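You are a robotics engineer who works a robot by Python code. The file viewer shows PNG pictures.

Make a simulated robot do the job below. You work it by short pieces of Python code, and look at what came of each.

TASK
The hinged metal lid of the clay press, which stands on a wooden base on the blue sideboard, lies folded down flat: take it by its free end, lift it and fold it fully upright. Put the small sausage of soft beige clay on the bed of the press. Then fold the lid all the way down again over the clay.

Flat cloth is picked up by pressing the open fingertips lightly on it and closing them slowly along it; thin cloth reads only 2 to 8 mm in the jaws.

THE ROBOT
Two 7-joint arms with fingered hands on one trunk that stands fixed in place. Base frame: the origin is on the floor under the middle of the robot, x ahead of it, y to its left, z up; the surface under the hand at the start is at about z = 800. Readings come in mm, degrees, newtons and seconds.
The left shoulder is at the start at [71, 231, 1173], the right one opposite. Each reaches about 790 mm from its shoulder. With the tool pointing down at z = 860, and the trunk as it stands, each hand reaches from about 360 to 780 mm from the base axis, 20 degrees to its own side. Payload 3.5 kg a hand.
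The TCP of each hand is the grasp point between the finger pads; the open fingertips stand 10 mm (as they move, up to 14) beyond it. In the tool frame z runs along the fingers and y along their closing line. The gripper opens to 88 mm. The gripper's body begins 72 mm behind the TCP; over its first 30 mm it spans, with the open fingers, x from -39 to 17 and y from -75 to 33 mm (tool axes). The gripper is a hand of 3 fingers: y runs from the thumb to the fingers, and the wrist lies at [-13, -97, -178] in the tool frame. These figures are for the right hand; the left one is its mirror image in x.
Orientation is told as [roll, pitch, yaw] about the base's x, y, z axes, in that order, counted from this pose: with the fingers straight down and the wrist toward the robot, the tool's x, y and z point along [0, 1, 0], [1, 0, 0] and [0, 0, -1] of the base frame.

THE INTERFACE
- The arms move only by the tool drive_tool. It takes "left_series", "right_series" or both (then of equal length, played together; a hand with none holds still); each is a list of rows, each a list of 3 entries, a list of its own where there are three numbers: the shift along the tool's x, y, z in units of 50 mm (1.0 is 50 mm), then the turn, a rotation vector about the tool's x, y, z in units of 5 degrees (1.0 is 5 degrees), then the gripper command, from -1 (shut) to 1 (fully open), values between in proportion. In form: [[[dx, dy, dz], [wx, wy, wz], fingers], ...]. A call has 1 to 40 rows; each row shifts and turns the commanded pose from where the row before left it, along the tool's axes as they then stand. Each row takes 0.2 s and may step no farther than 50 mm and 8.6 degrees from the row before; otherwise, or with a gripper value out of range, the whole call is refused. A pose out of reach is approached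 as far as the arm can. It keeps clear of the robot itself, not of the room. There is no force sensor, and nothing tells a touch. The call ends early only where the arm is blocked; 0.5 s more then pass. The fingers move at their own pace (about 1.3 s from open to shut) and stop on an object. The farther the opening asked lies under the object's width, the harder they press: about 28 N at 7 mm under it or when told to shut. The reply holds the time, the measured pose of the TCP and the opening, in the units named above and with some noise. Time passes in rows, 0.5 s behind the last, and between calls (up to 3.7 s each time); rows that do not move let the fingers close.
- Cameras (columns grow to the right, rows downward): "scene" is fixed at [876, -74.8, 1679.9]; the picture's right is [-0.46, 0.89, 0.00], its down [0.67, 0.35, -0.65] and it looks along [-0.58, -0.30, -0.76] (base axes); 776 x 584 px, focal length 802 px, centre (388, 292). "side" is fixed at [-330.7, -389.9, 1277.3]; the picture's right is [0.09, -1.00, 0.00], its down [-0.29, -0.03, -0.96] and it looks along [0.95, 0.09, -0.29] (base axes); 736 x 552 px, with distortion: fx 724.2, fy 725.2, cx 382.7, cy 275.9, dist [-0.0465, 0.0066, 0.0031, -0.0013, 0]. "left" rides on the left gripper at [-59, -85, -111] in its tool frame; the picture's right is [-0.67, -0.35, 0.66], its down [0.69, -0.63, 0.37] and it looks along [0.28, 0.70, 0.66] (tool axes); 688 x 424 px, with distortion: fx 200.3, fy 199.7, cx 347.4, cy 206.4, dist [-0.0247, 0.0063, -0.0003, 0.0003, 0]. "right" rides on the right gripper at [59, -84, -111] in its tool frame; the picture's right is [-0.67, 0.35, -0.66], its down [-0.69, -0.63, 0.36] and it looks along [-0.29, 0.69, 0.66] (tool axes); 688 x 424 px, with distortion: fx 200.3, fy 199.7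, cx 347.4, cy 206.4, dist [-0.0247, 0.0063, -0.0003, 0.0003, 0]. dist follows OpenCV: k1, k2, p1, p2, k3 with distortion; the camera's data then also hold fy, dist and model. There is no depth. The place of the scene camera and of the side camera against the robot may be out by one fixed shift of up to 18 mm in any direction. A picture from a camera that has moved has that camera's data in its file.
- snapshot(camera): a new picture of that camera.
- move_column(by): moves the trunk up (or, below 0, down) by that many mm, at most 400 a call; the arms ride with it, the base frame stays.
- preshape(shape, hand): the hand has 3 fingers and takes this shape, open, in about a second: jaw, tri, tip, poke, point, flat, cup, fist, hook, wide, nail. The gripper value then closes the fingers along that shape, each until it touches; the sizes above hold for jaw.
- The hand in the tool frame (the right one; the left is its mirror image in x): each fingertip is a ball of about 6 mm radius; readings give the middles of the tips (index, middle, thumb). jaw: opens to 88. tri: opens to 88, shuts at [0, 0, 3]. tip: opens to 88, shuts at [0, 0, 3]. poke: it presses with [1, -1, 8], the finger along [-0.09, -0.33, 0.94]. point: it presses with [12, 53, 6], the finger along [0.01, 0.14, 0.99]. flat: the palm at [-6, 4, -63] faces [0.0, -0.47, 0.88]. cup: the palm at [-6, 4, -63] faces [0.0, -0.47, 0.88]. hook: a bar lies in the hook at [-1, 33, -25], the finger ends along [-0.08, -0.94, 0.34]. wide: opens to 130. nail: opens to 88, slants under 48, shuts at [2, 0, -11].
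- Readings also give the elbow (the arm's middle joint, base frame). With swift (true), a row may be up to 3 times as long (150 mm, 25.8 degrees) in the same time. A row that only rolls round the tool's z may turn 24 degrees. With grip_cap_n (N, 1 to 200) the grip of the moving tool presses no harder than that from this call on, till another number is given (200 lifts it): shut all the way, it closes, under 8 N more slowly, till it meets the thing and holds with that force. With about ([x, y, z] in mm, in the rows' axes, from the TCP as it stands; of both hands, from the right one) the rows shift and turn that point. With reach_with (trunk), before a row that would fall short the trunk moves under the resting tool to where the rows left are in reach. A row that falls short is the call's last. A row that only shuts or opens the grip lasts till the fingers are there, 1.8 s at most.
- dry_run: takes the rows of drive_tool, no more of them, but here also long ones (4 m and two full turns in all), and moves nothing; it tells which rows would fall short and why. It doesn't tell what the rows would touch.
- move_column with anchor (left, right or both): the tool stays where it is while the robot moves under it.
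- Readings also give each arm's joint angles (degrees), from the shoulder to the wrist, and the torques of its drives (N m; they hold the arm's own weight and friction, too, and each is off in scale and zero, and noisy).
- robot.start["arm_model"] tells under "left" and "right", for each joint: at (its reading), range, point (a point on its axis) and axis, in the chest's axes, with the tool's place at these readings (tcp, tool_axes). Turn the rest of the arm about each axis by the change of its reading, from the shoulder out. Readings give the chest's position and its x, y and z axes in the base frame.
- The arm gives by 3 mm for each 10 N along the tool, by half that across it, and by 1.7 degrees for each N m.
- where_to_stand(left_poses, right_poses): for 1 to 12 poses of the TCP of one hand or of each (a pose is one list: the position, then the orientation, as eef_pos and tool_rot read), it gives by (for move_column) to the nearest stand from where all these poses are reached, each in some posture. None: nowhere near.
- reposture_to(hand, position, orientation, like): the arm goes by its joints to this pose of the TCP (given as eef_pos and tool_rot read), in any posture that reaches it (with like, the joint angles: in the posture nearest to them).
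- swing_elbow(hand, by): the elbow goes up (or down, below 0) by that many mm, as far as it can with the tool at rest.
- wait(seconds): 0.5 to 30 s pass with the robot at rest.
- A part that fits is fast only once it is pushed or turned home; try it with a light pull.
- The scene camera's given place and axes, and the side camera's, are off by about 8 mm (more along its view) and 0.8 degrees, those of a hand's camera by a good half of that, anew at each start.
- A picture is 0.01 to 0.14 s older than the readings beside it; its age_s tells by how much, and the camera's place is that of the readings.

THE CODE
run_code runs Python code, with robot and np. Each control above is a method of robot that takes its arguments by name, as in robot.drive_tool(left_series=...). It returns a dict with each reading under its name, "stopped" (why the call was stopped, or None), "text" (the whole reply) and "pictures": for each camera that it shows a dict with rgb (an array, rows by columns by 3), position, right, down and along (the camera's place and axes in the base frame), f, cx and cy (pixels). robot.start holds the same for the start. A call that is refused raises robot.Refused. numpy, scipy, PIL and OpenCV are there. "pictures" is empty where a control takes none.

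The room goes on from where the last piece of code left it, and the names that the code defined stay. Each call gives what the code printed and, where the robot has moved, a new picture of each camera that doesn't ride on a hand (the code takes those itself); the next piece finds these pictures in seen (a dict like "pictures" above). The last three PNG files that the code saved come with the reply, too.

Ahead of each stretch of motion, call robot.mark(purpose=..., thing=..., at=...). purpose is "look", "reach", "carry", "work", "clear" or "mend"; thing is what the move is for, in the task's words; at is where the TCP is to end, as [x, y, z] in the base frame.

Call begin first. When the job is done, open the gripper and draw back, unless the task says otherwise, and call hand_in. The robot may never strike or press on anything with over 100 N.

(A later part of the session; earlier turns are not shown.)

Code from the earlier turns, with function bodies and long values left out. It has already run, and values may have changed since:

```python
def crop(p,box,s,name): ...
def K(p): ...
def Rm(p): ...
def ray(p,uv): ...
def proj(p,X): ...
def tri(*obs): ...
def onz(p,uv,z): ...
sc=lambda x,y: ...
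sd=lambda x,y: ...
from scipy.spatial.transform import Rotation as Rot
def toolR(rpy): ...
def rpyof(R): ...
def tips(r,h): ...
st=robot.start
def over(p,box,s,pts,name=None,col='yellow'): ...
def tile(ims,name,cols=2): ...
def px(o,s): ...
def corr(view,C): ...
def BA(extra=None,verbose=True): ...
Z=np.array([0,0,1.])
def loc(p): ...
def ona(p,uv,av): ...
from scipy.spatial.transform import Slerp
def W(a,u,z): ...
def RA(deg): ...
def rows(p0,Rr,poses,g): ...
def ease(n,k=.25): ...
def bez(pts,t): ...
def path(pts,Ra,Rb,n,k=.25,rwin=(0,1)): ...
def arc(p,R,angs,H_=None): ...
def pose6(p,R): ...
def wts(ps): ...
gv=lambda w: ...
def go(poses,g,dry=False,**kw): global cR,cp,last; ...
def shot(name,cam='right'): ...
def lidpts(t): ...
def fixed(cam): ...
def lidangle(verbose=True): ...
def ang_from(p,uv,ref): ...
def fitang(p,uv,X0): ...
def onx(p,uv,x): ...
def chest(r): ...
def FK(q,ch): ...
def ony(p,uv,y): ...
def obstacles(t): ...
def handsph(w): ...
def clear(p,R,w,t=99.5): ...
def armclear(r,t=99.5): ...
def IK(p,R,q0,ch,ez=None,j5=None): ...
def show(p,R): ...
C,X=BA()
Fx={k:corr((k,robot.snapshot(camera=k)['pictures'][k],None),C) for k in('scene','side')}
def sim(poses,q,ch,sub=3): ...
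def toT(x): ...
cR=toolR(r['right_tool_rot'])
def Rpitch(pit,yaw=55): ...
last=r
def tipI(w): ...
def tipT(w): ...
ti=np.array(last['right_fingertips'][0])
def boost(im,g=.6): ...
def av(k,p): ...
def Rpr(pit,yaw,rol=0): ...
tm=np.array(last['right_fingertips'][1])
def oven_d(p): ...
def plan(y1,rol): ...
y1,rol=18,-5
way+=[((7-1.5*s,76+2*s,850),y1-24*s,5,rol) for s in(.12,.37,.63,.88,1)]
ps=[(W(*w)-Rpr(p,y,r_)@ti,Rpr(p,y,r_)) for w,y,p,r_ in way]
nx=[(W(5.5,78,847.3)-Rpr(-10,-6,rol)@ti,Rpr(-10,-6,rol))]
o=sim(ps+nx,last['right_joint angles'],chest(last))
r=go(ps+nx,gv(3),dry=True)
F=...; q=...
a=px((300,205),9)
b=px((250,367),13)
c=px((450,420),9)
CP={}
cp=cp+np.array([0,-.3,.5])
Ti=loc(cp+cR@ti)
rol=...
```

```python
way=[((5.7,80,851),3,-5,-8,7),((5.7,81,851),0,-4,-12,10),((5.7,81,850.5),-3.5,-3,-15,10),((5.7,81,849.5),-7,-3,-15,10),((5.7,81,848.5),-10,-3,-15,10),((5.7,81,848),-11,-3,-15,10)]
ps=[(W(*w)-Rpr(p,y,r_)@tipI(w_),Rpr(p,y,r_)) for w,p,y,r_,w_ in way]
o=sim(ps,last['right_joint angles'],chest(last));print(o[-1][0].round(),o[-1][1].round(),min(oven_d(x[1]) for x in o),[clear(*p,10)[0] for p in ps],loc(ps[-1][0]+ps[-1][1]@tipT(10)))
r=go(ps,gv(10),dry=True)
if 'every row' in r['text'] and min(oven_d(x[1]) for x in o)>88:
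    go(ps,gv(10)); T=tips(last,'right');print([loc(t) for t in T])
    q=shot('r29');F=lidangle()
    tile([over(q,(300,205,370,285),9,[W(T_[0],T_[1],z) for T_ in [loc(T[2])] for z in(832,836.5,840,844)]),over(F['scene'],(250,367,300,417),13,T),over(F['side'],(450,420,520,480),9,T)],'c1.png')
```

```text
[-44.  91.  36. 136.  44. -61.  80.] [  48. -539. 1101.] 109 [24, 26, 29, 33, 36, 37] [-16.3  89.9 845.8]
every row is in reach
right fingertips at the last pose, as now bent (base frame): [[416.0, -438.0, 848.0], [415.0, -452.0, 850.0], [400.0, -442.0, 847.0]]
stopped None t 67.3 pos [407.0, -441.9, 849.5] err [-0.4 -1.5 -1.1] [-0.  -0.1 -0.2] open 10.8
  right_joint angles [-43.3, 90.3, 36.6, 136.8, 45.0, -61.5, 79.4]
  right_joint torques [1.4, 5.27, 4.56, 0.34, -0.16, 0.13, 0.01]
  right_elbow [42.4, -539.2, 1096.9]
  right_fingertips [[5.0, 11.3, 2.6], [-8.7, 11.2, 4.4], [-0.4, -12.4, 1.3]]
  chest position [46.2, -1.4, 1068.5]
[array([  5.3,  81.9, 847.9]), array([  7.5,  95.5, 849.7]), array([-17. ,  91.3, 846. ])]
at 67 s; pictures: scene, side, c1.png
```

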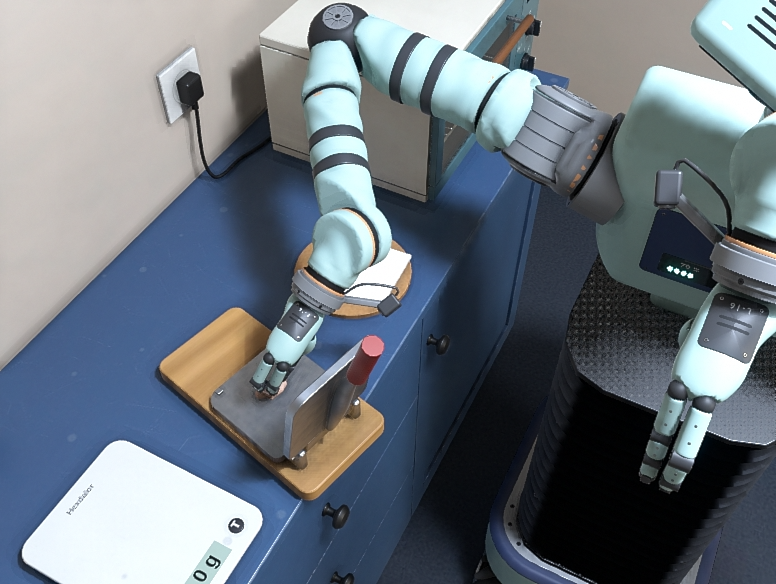

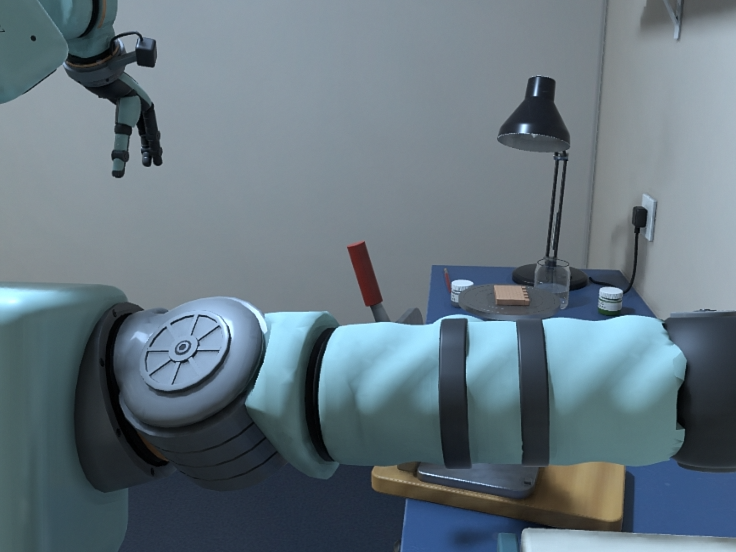

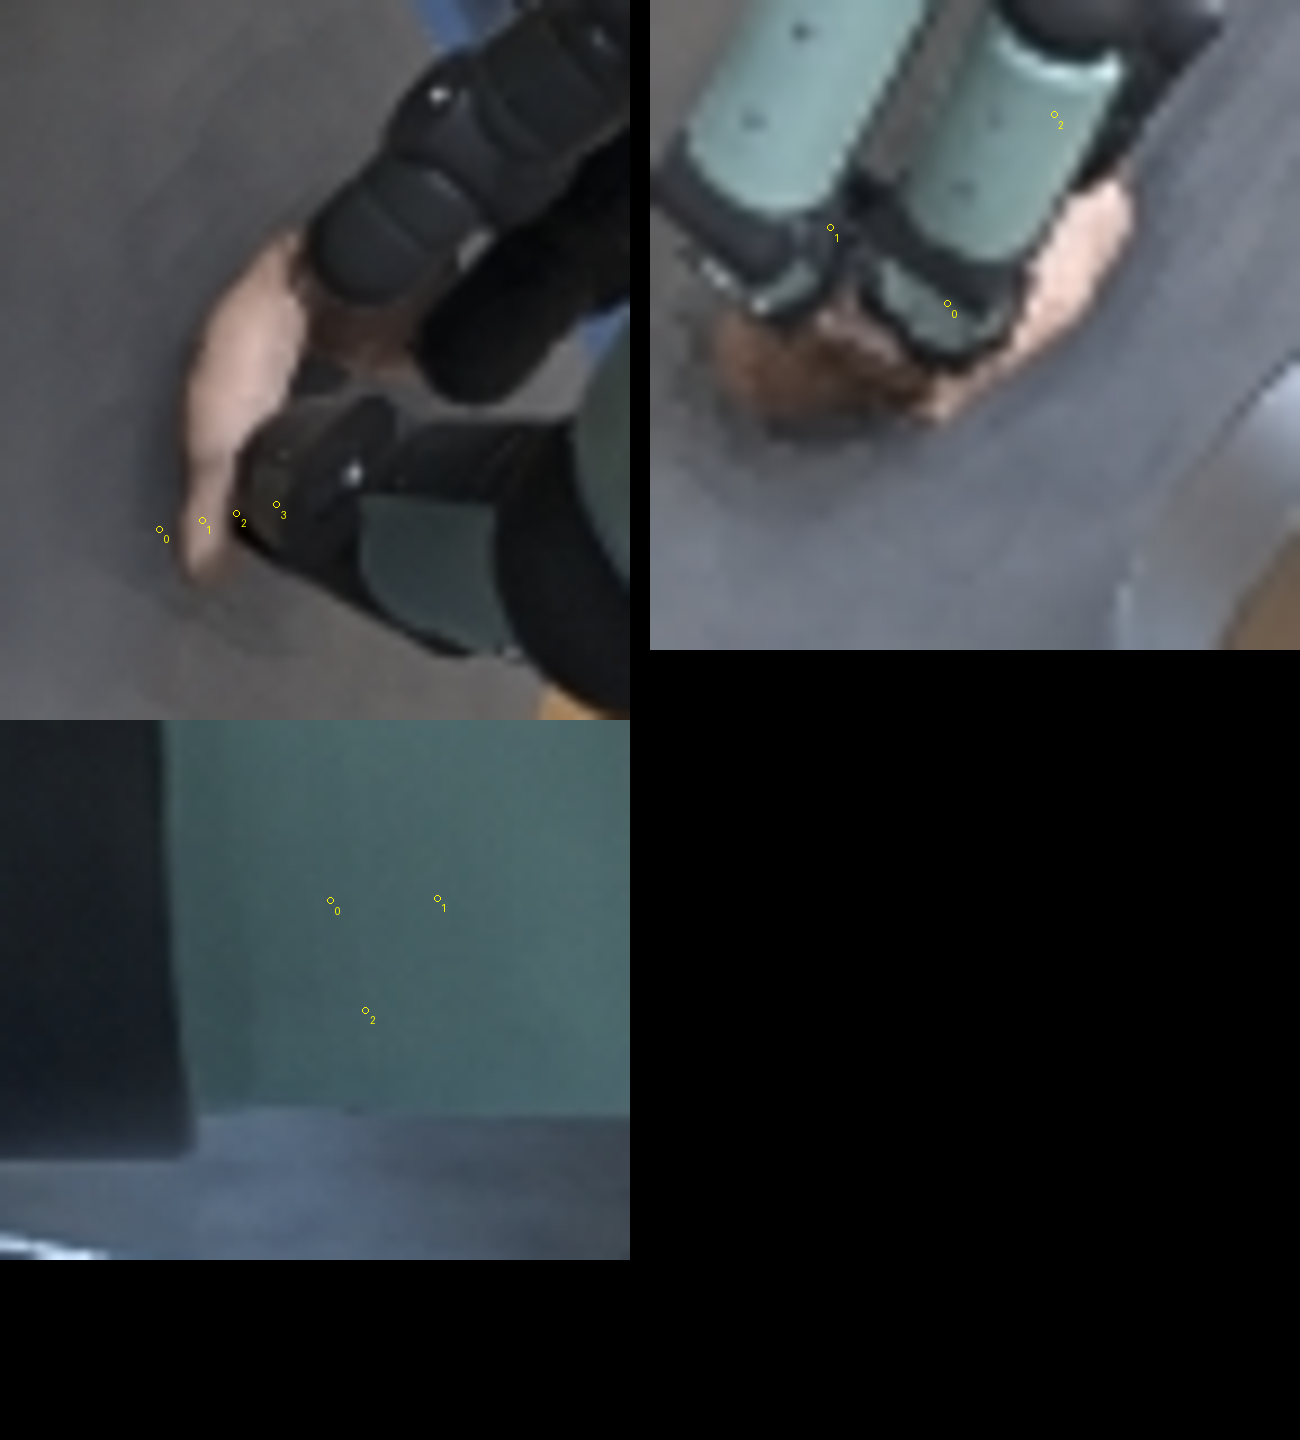

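```python
cp=cp+np.array([-.2,-.7,-.6])
tt=np.array(last['right_fingertips'][2]);Tt=cp+cR@tt;print(loc(Tt))
def tT(w): return np.array([-.4,-w/2-7.2,1.5])
R1,R2=Rpr(-13.5,-3,-15),Rpr(-15,-3,-15)
ps=[(Tt-Z*1.7-R1@tT(10.4),R1),(Tt-Z*3.2-R2@tT(10.4),R2),(Tt-Z*3.2-R2@tT(10.4),R2)];gs=[10,10,10]
for w in(14,18,22,27,32,37,42):
    ps.append((Tt-Z*3.2-R2@tT(w),R2));gs.append(w)
o=sim(ps,last['right_joint angles'],chest(last));print([(x[0].round(),x[1].round(),oven_d(x[1])) for x in(o[1],o[-1])],[clear(*p,w)[0] for p,w in zip(ps,gs)])
r=go(ps,[gv(w) for w in gs],dry=True)
if 'every row' in r['text'] and min(oven_d(x[1]) for x in o)>88:
    go(ps,[gv(w) for w in gs],grip_cap_n=20); T=tips(last,'right');print([loc(t) for t in T])
    q=shot('r30');F=lidangle()
    tile([over(q,(290,190,380,295),7,[]),over(F['scene'],(235,362,300,422),11,T),over(F['side'],(450,420,520,480),9,T)],'c2.png')
```

```text
[-17.   90.6 846.5]
[(array([-41.,  88.,  32., 137.,  36., -60.,  83.]), array([  37., -539., 1086.]), 90), (array([-39.,  91.,  31., 135.,  38., -59.,  84.]), array([  54., -540., 1094.]), 107)] [40, 42, 42, 40, 38, 37, 35, 32, 30, 28]
every row is in reach
right fingertips at the last pose, as now bent (base frame): [[434.0, -439.0, 851.0], [433.0, -453.0, 854.0], [411.0, -442.0, 847.0]]
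stopped None t 69.7 pos [420.7, -442.7, 852.7] err [-1.5 -0.9  0.8] [-0.2  0.2 -0.4] open 44.2
  right_joint angles [-39.7, 90.7, 32.5, 135.9, 39.2, -60.4, 82.9]
  right_joint torques [0.74, 4.62, 4.47, 0.6, -0.17, -0.11, -0.04]
  right_elbow [49.1, -543.6, 1094.4]
  right_fingertips [[5.4, 27.0, 2.7], [-9.2, 27.1, 4.0], [0.1, -31.8, 1.7]]
  chest position [46.3, -1.2, 1068.4]
[array([ 33.8,  76. , 855.7]), array([ 36. ,  90.3, 858.2]), array([-21.7,  91.9, 843. ])]
at 72 s; pictures: scene, side, c2.png
```

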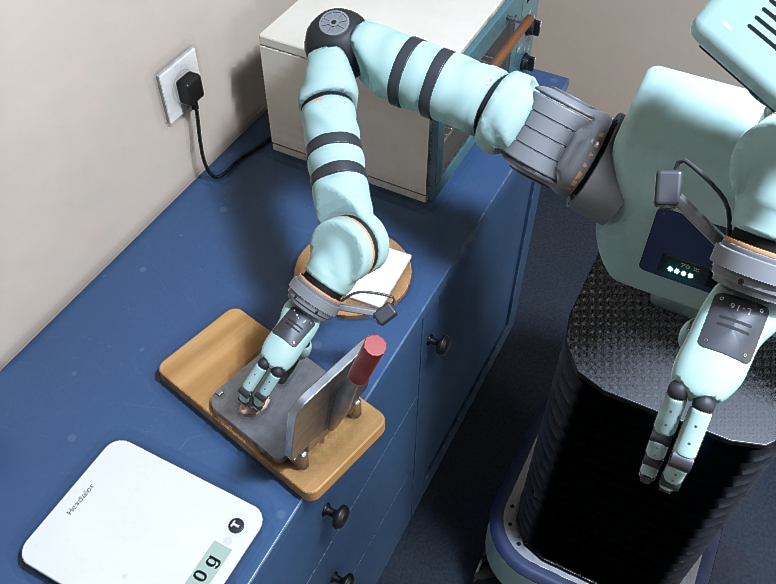

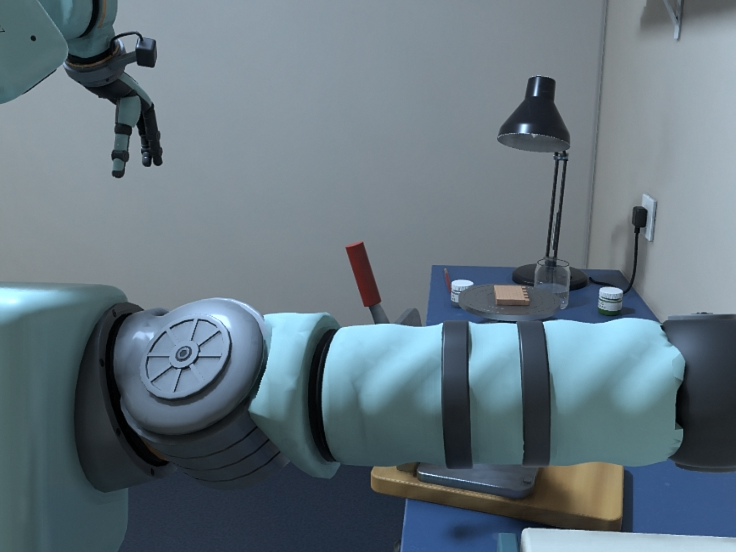

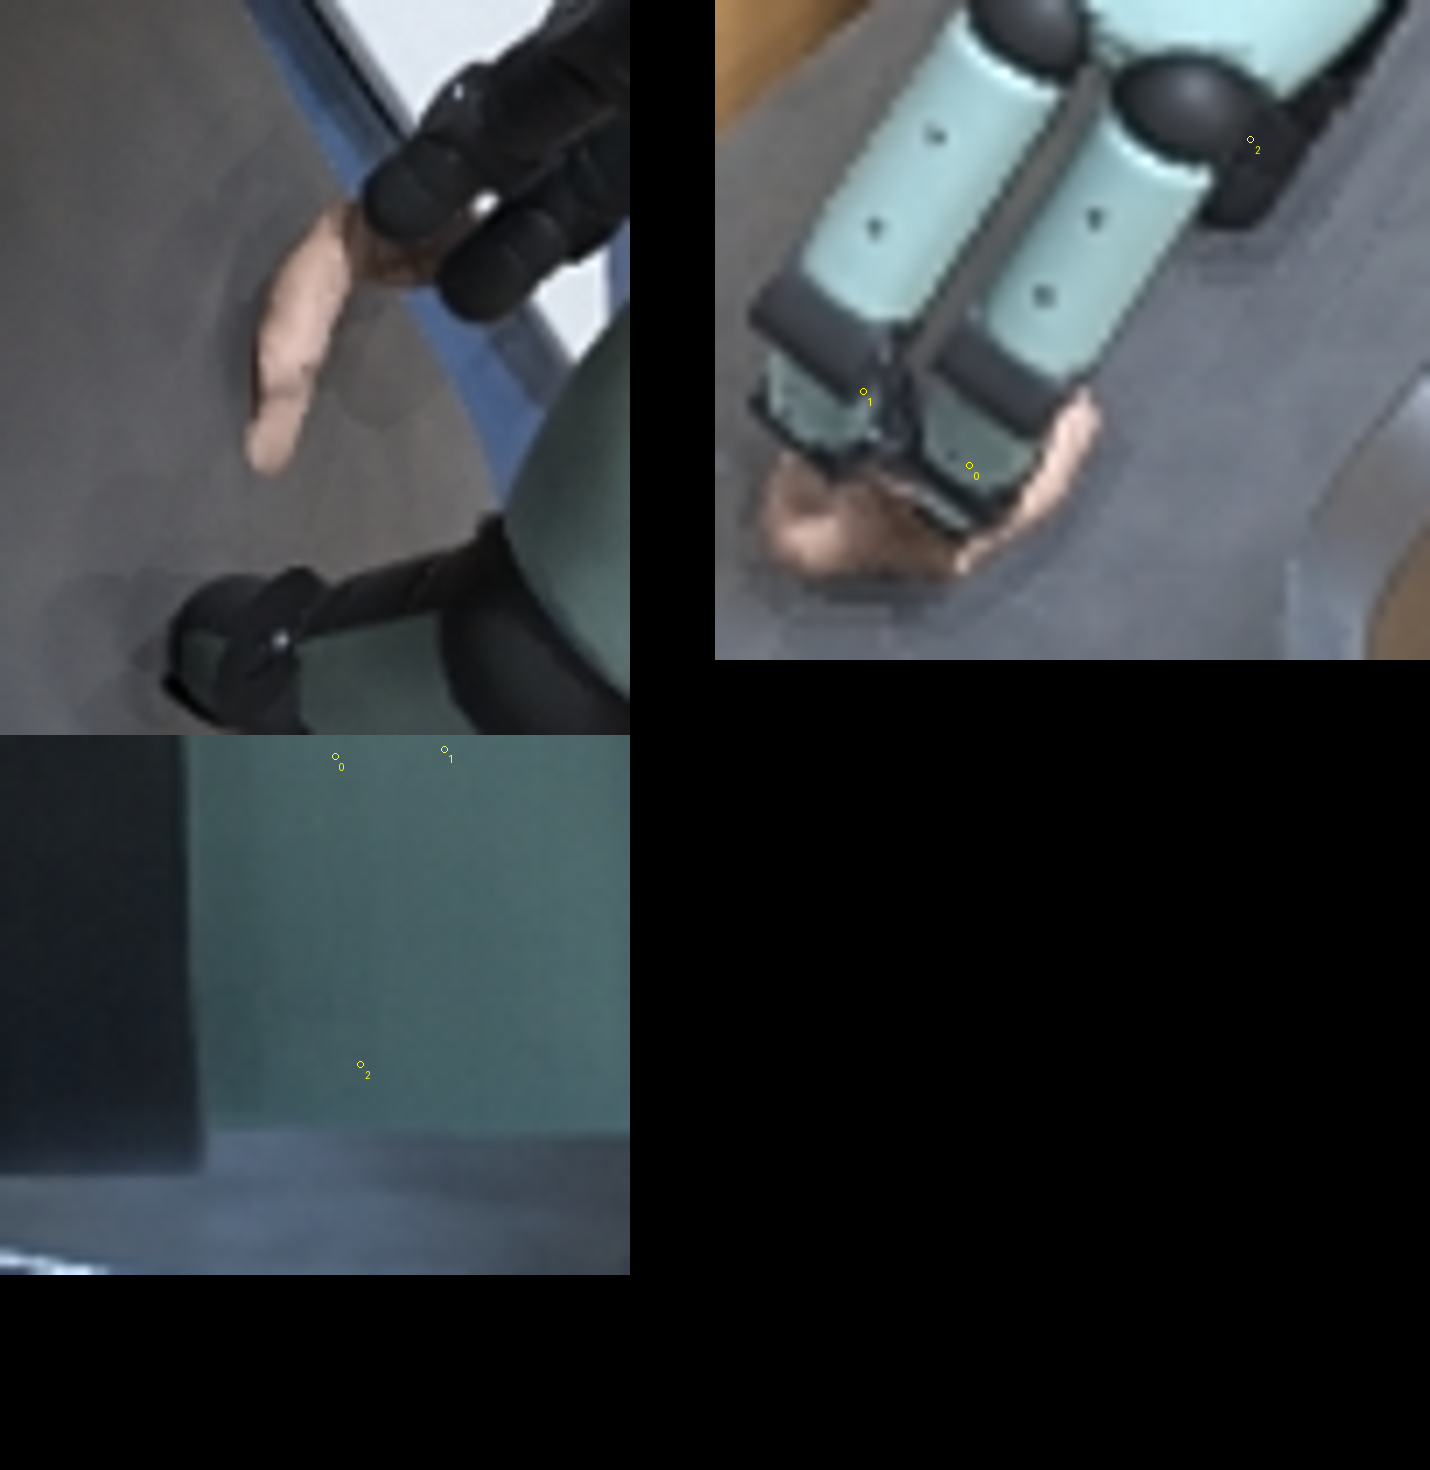

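```python
def avg(cam,n=6):
    ps=[robot.snapshot(camera=cam)['pictures'][cam] for i in range(n)]
    p=dict(ps[-1]);p['rgb']=np.mean([x['rgb'].astype(float) for x in ps],0).astype('uint8')
    return corr((cam,p,toolR(last['right_tool_rot']) if cam=='right' else None),C)
qa,sa_=avg('right'),avg('scene')
tile([boost(over(qa,(315,205,375,265),13,[]),.7),boost(over(sa_,(230,385,280,425),16,[]),.8)],'c3.png')
over(qa,(0,0,688,424),2,[],'c1.png')
tile([over(Fx['scene'],(150,295,400,510),3,[]),over(sa_,(150,295,400,510),3,[])],'c2.png')
```

```text
at 79 s; pictures: c3.png, c1.png, c2.png
```

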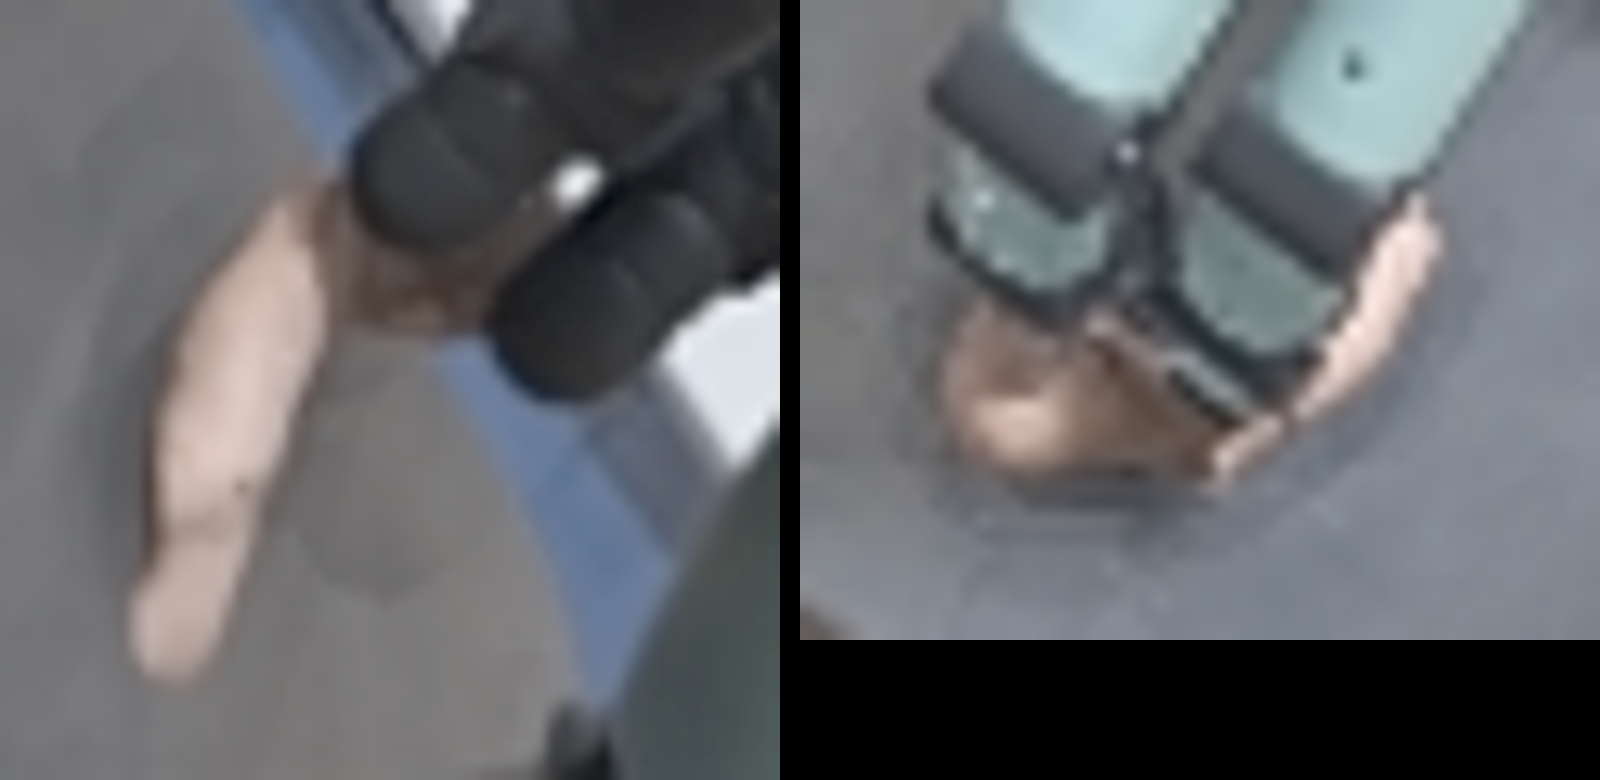

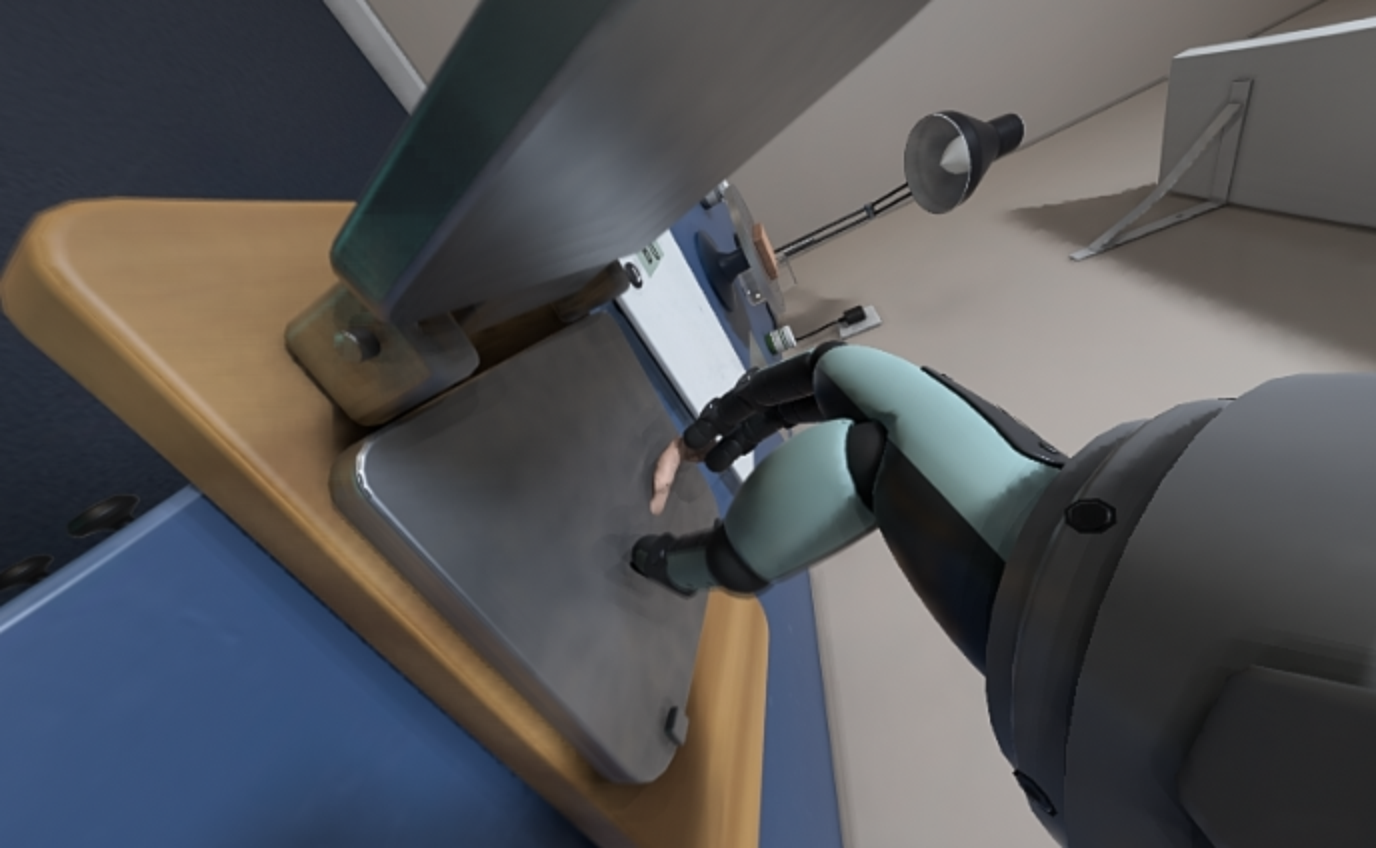

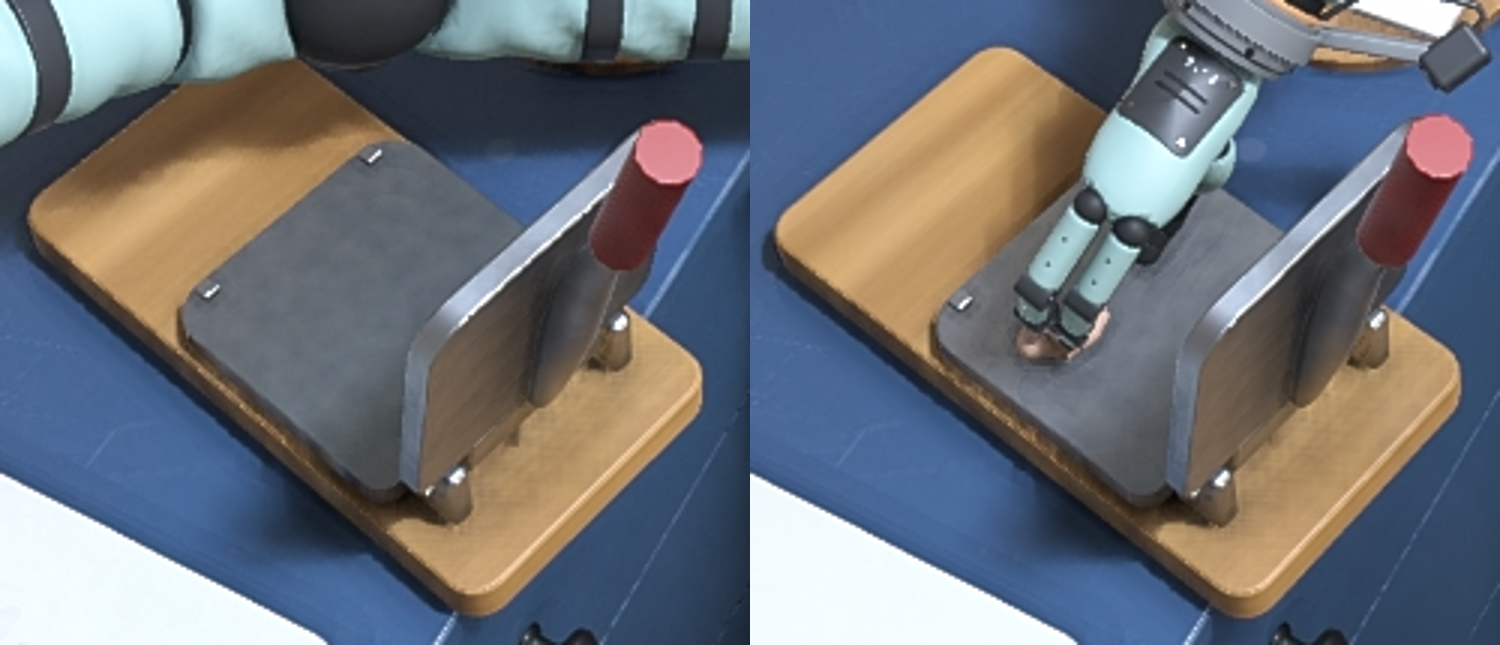

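```python
cp=cp+np.array([-.5,-.3,0])
Ti=loc(cp+cR@np.array([5.4,27,2.7]))
def tI(w): return np.array([5.0,w/2+5.5,3.])
way=[((33.8,76.5,858),-12.5,-3,-14,44),((33,77,860),-9,-2,-12,52),((31,78,861),-5,0,-9,64),((28,78,861),-2,2,-6,76),((26,78,860.5),0,3,-4,88),((25,78,860),0,4,-3,88)]
ps=[(W(*w)-Rpr(p,y,r_)@tI(w_),Rpr(p,y,r_)) for w,p,y,r_,w_ in way]
o=sim(ps,last['right_joint angles'],chest(last));print(o[-1][0].round(),o[-1][1].round(),[oven_d(x[1]) for x in o],[clear(*p,w[4])[0] for p,w in zip(ps,way)],[loc(p+R@tT(w[4])) for (p,R),w in zip(ps,way)])
if min(oven_d(x[1]) for x in o)>85:
    robot.mark(purpose='mend',thing='small sausage of soft beige clay',at=ps[-1][0].round().tolist())
    go(ps,[gv(w[4]) for w in way])
    if last['stopped'] is None:
        r=robot.preshape(shape='tip',hand='right');last=r;print(r['right_eef_pos'],r['right_fingertips'],r['right_opening'])
    T=tips(last,'right');print([loc(t) for t in T])
    q=shot('r31');F=lidangle()
    tile([over(q,(280,160,420,330),4,T),over(F['scene'],(215,340,330,440),6,T),over(F['side'],(430,400,540,490),6,T)],'c1.png')
```

```text
[-52.  88.  52. 127.  84. -50.  40.] [  25. -535. 1108.] [109, 110, 109, 108, 106, 104] [29, 36, 48, 58, 59, 59] [array([-20.1,  92.3, 848.4]), array([-28.7,  95.7, 852.4]), array([-41.9, 102. , 856.6]), array([-55.6, 108.1, 860. ]), array([-68.5, 113.2, 862.4]), array([-68.9, 114.8, 861.8])]
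stopped None t 80.3 pos [391.8, -448.3, 862.9] err [ 1.8 -0.5 -0.4] [-0.1  0.5  0.1] open 82.3
  right_joint angles [-46.7, 84.7, 50.8, 127.6, 86.9, -55.8, 39.7]
  right_joint torques [0.71, 4.78, 5.47, 0.21, -0.14, 0.28, 0.06]
  right_elbow [18.1, -536.1, 1087.4]
  right_fingertips [[4.9, 48.5, 2.7], [-9.7, 49.9, 2.6], [0.3, -49.2, 0.8]]
  chest position [48.1, -1.5, 1064.4]
[390.1, -448.4, 863.5] [[-0.4, 49.2, 2.1], [-8.3, -2.9, -37.0], [0.3, -49.2, 0.8]] 83.0
[array([ 26.6,  83.8, 861.1]), array([-20.7, 105.6, 900.9]), array([-67. , 114.1, 863. ])]
at 81 s; pictures: scene, side, c1.png
```

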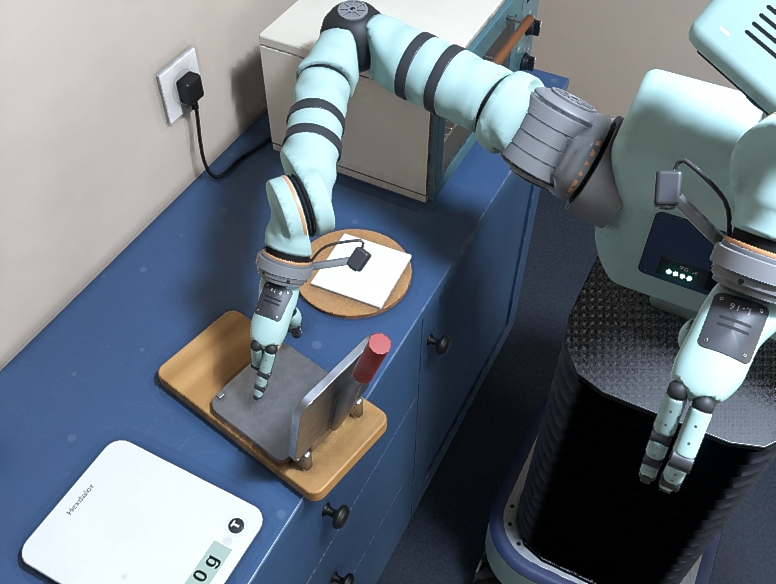

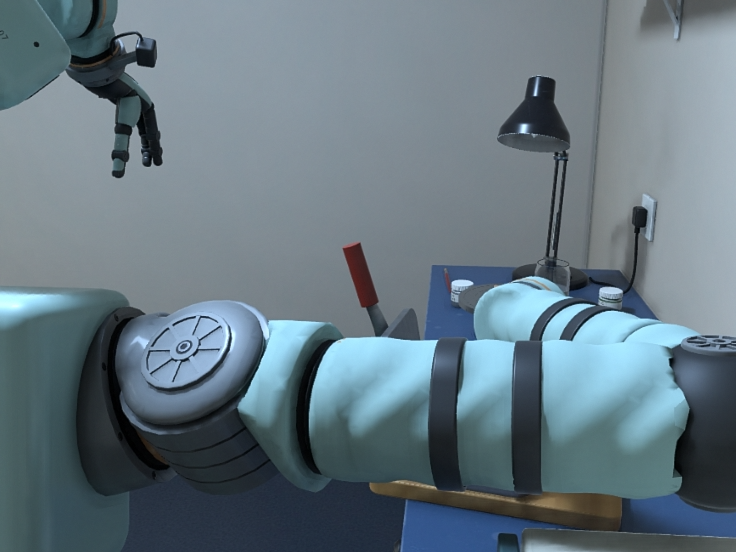

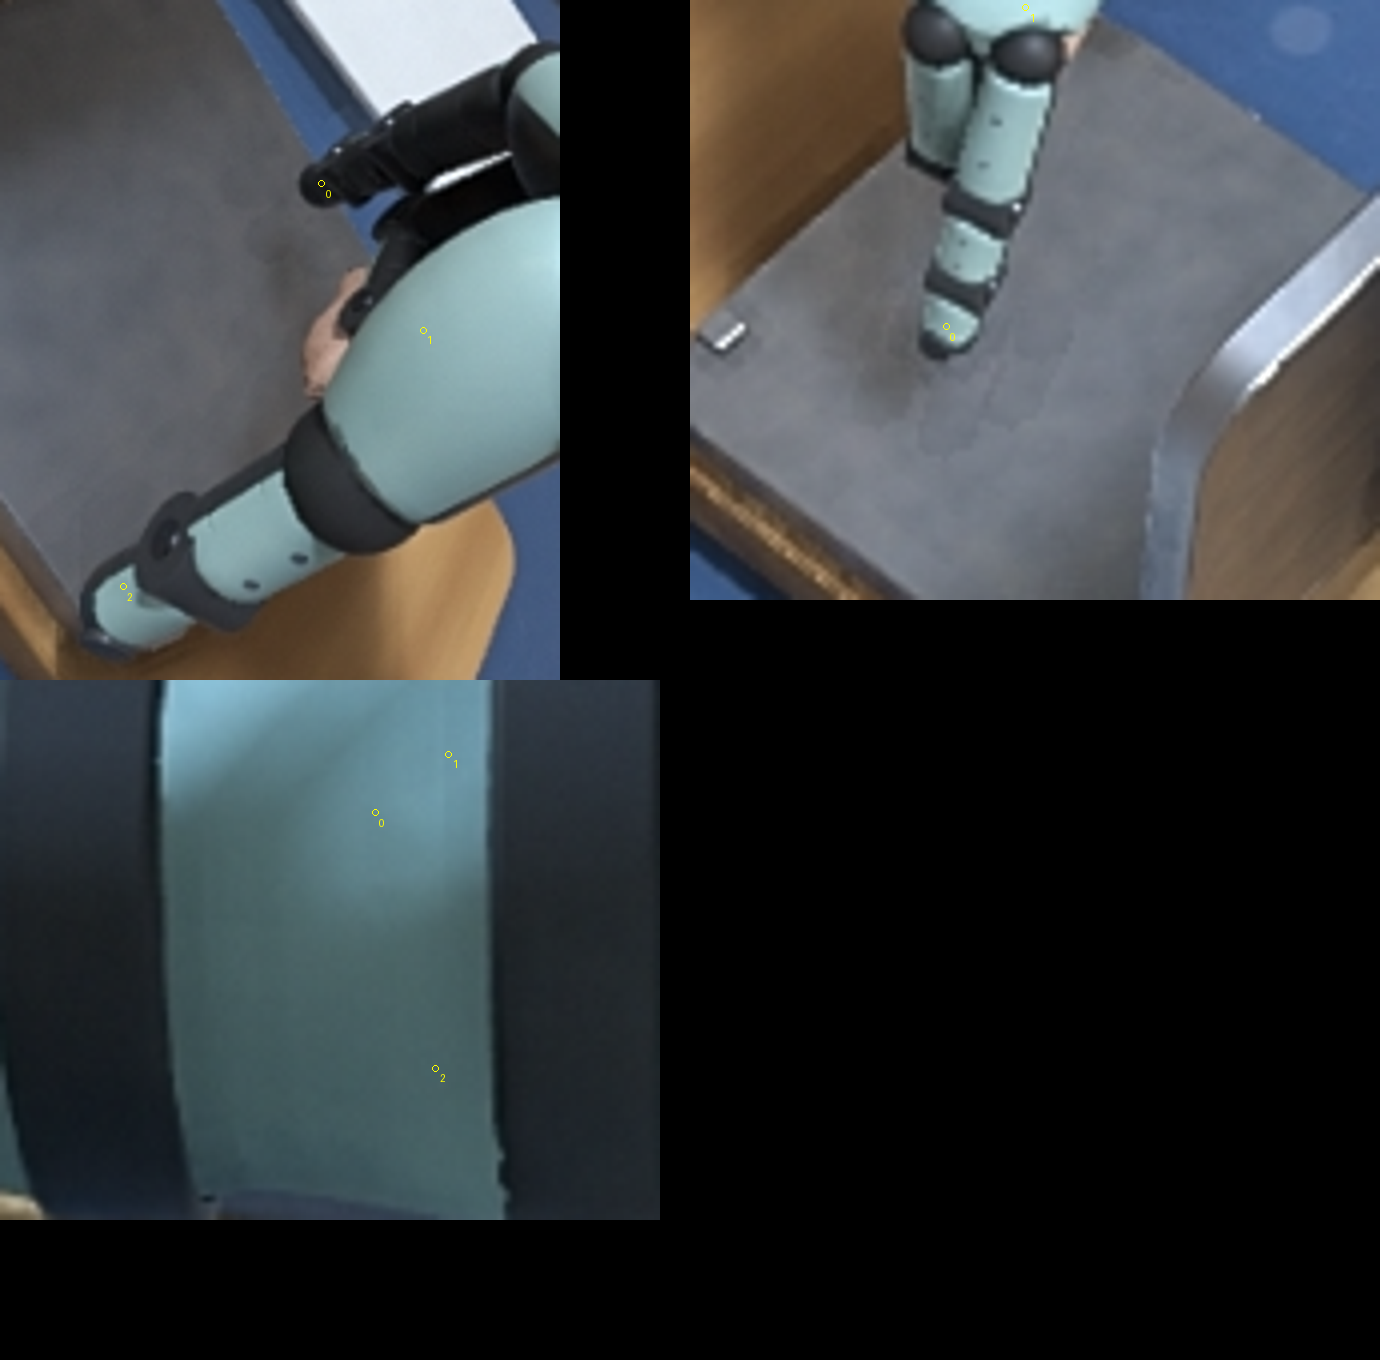

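```python
c0,Rc0=chest(last);c1,Rc1=chest(st)
sl=Slerp([0,1],Rot.from_matrix([Rc0,Rc1]))
qq=np.array(last['right_joint angles']);pT,RT,_,_=FK(qq,(c0,Rc0))
for s in np.linspace(0,1,6)[1:]:
    qq,el,n=sim([(pT,RT)],qq,(c0+(c1-c0)*s,sl(s).as_matrix()))[0];print(round(s,1),qq.round(),el.round(),oven_d(el))
sa_=avg('scene',3);qa=avg('right',3)
over(sa_,(150,295,400,510),4,[],'c2.png')
tile([boost(over(qa,(335,205,395,275),10,[]),.7),boost(over(sa_,(250,330,300,380),14,[]),.8)],'c3.png')
```

```text
0.2 [-46.  87.  45. 126.  82. -52.  41.] [  23. -537. 1106.] 102
0.4 [-44.  90.  38. 125.  78. -48.  43.] [  29. -539. 1127.] 123
0.6 [-42.  93.  31. 123.  73. -43.  45.] [  37. -539. 1149.] 146
0.8 [-38.  97.  21. 121.  67. -38.  50.] [  48. -539. 1173.] 173
1.0 [-28. 102.   5. 119.  60. -32.  56.] [  63. -537. 1200.] 203
at 81 s; pictures: c2.png, c3.png
```

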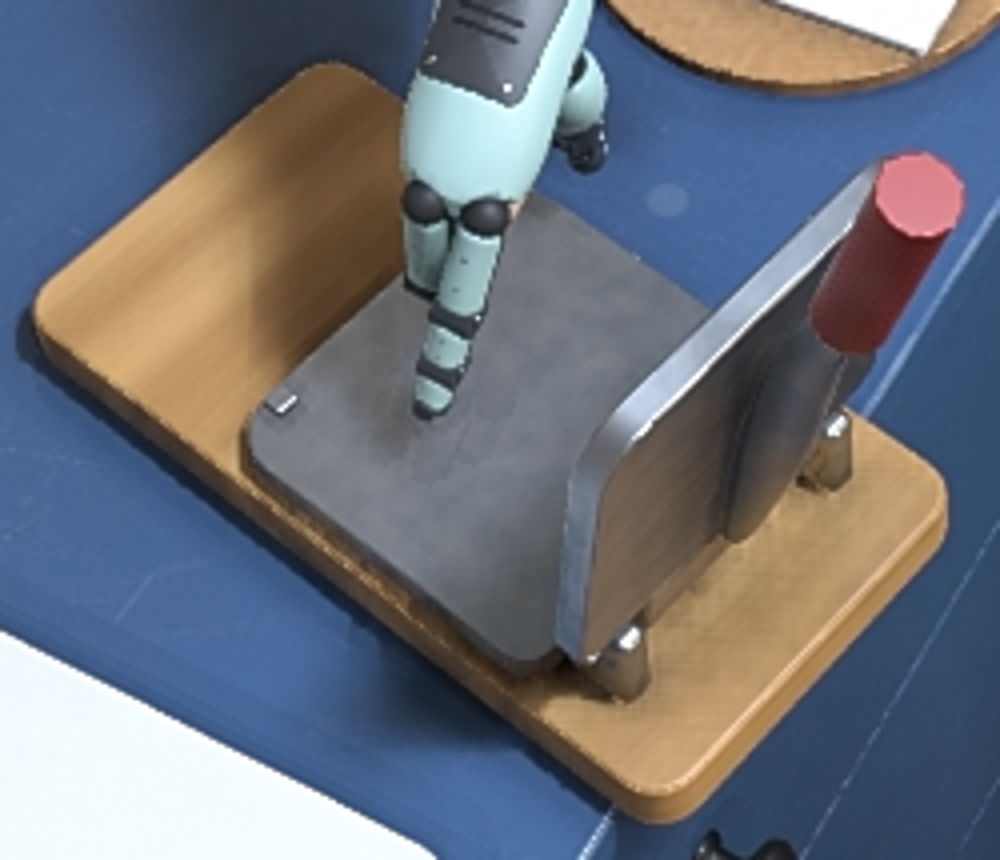

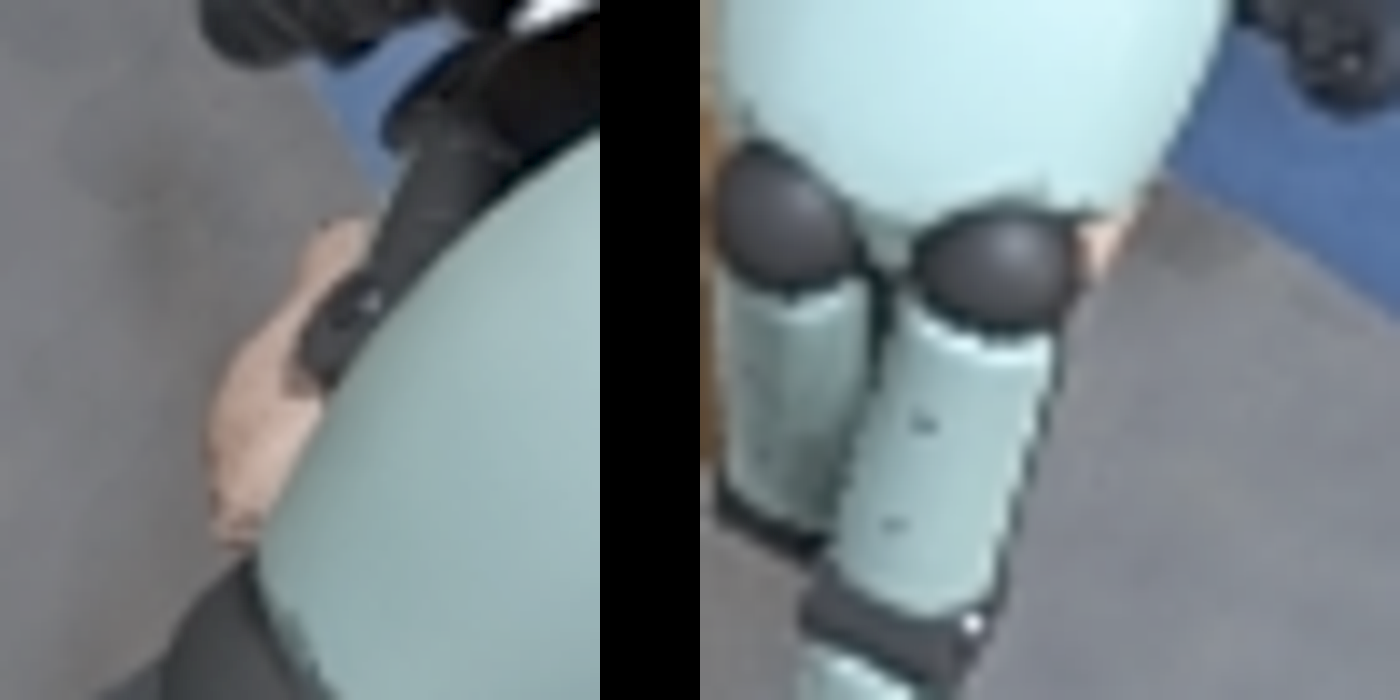

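```python
r=robot.move_column(by=74,anchor='right');last=r
print({k:r.get(k) for k in['stopped','right_eef_pos','right_tool_rot','right_elbow','right_joint angles','right_fingertips','trunk travel left (down, up)','chest position']})
cp=np.array(r['right_eef_pos']);cR=toolR(r['right_tool_rot']);T=tips(last,'right')
sa_,da,qa=avg('scene',2),avg('side',3),avg('right',2)
over(da,(360,300,640,540),4,T,'c1.png')
boost(over(da,(455,385,545,475),10,T),.7).save('c2.png')
```

```text
{'stopped': None, 'right_eef_pos': [391.3, -447.7, 863.9], 'right_tool_rot': [-3.1, 0.5, 4.0], 'right_elbow': [57.5, -538.3, 1188.2], 'right_joint angles': [-27.7, 99.4, 6.9, 119.6, 62.6, -35.0, 53.3], 'right_fingertips': [[-0.4, 49.2, 2.1], [-8.6, -2.9, -40.3], [-0.2, -50.9, 1.1]], 'trunk travel left (down, up)': [-225.0, 230.0], 'chest position': [15.9, -1.8, 1146.7]}
at 83 s; pictures: scene, side, c1.png, c2.png
```

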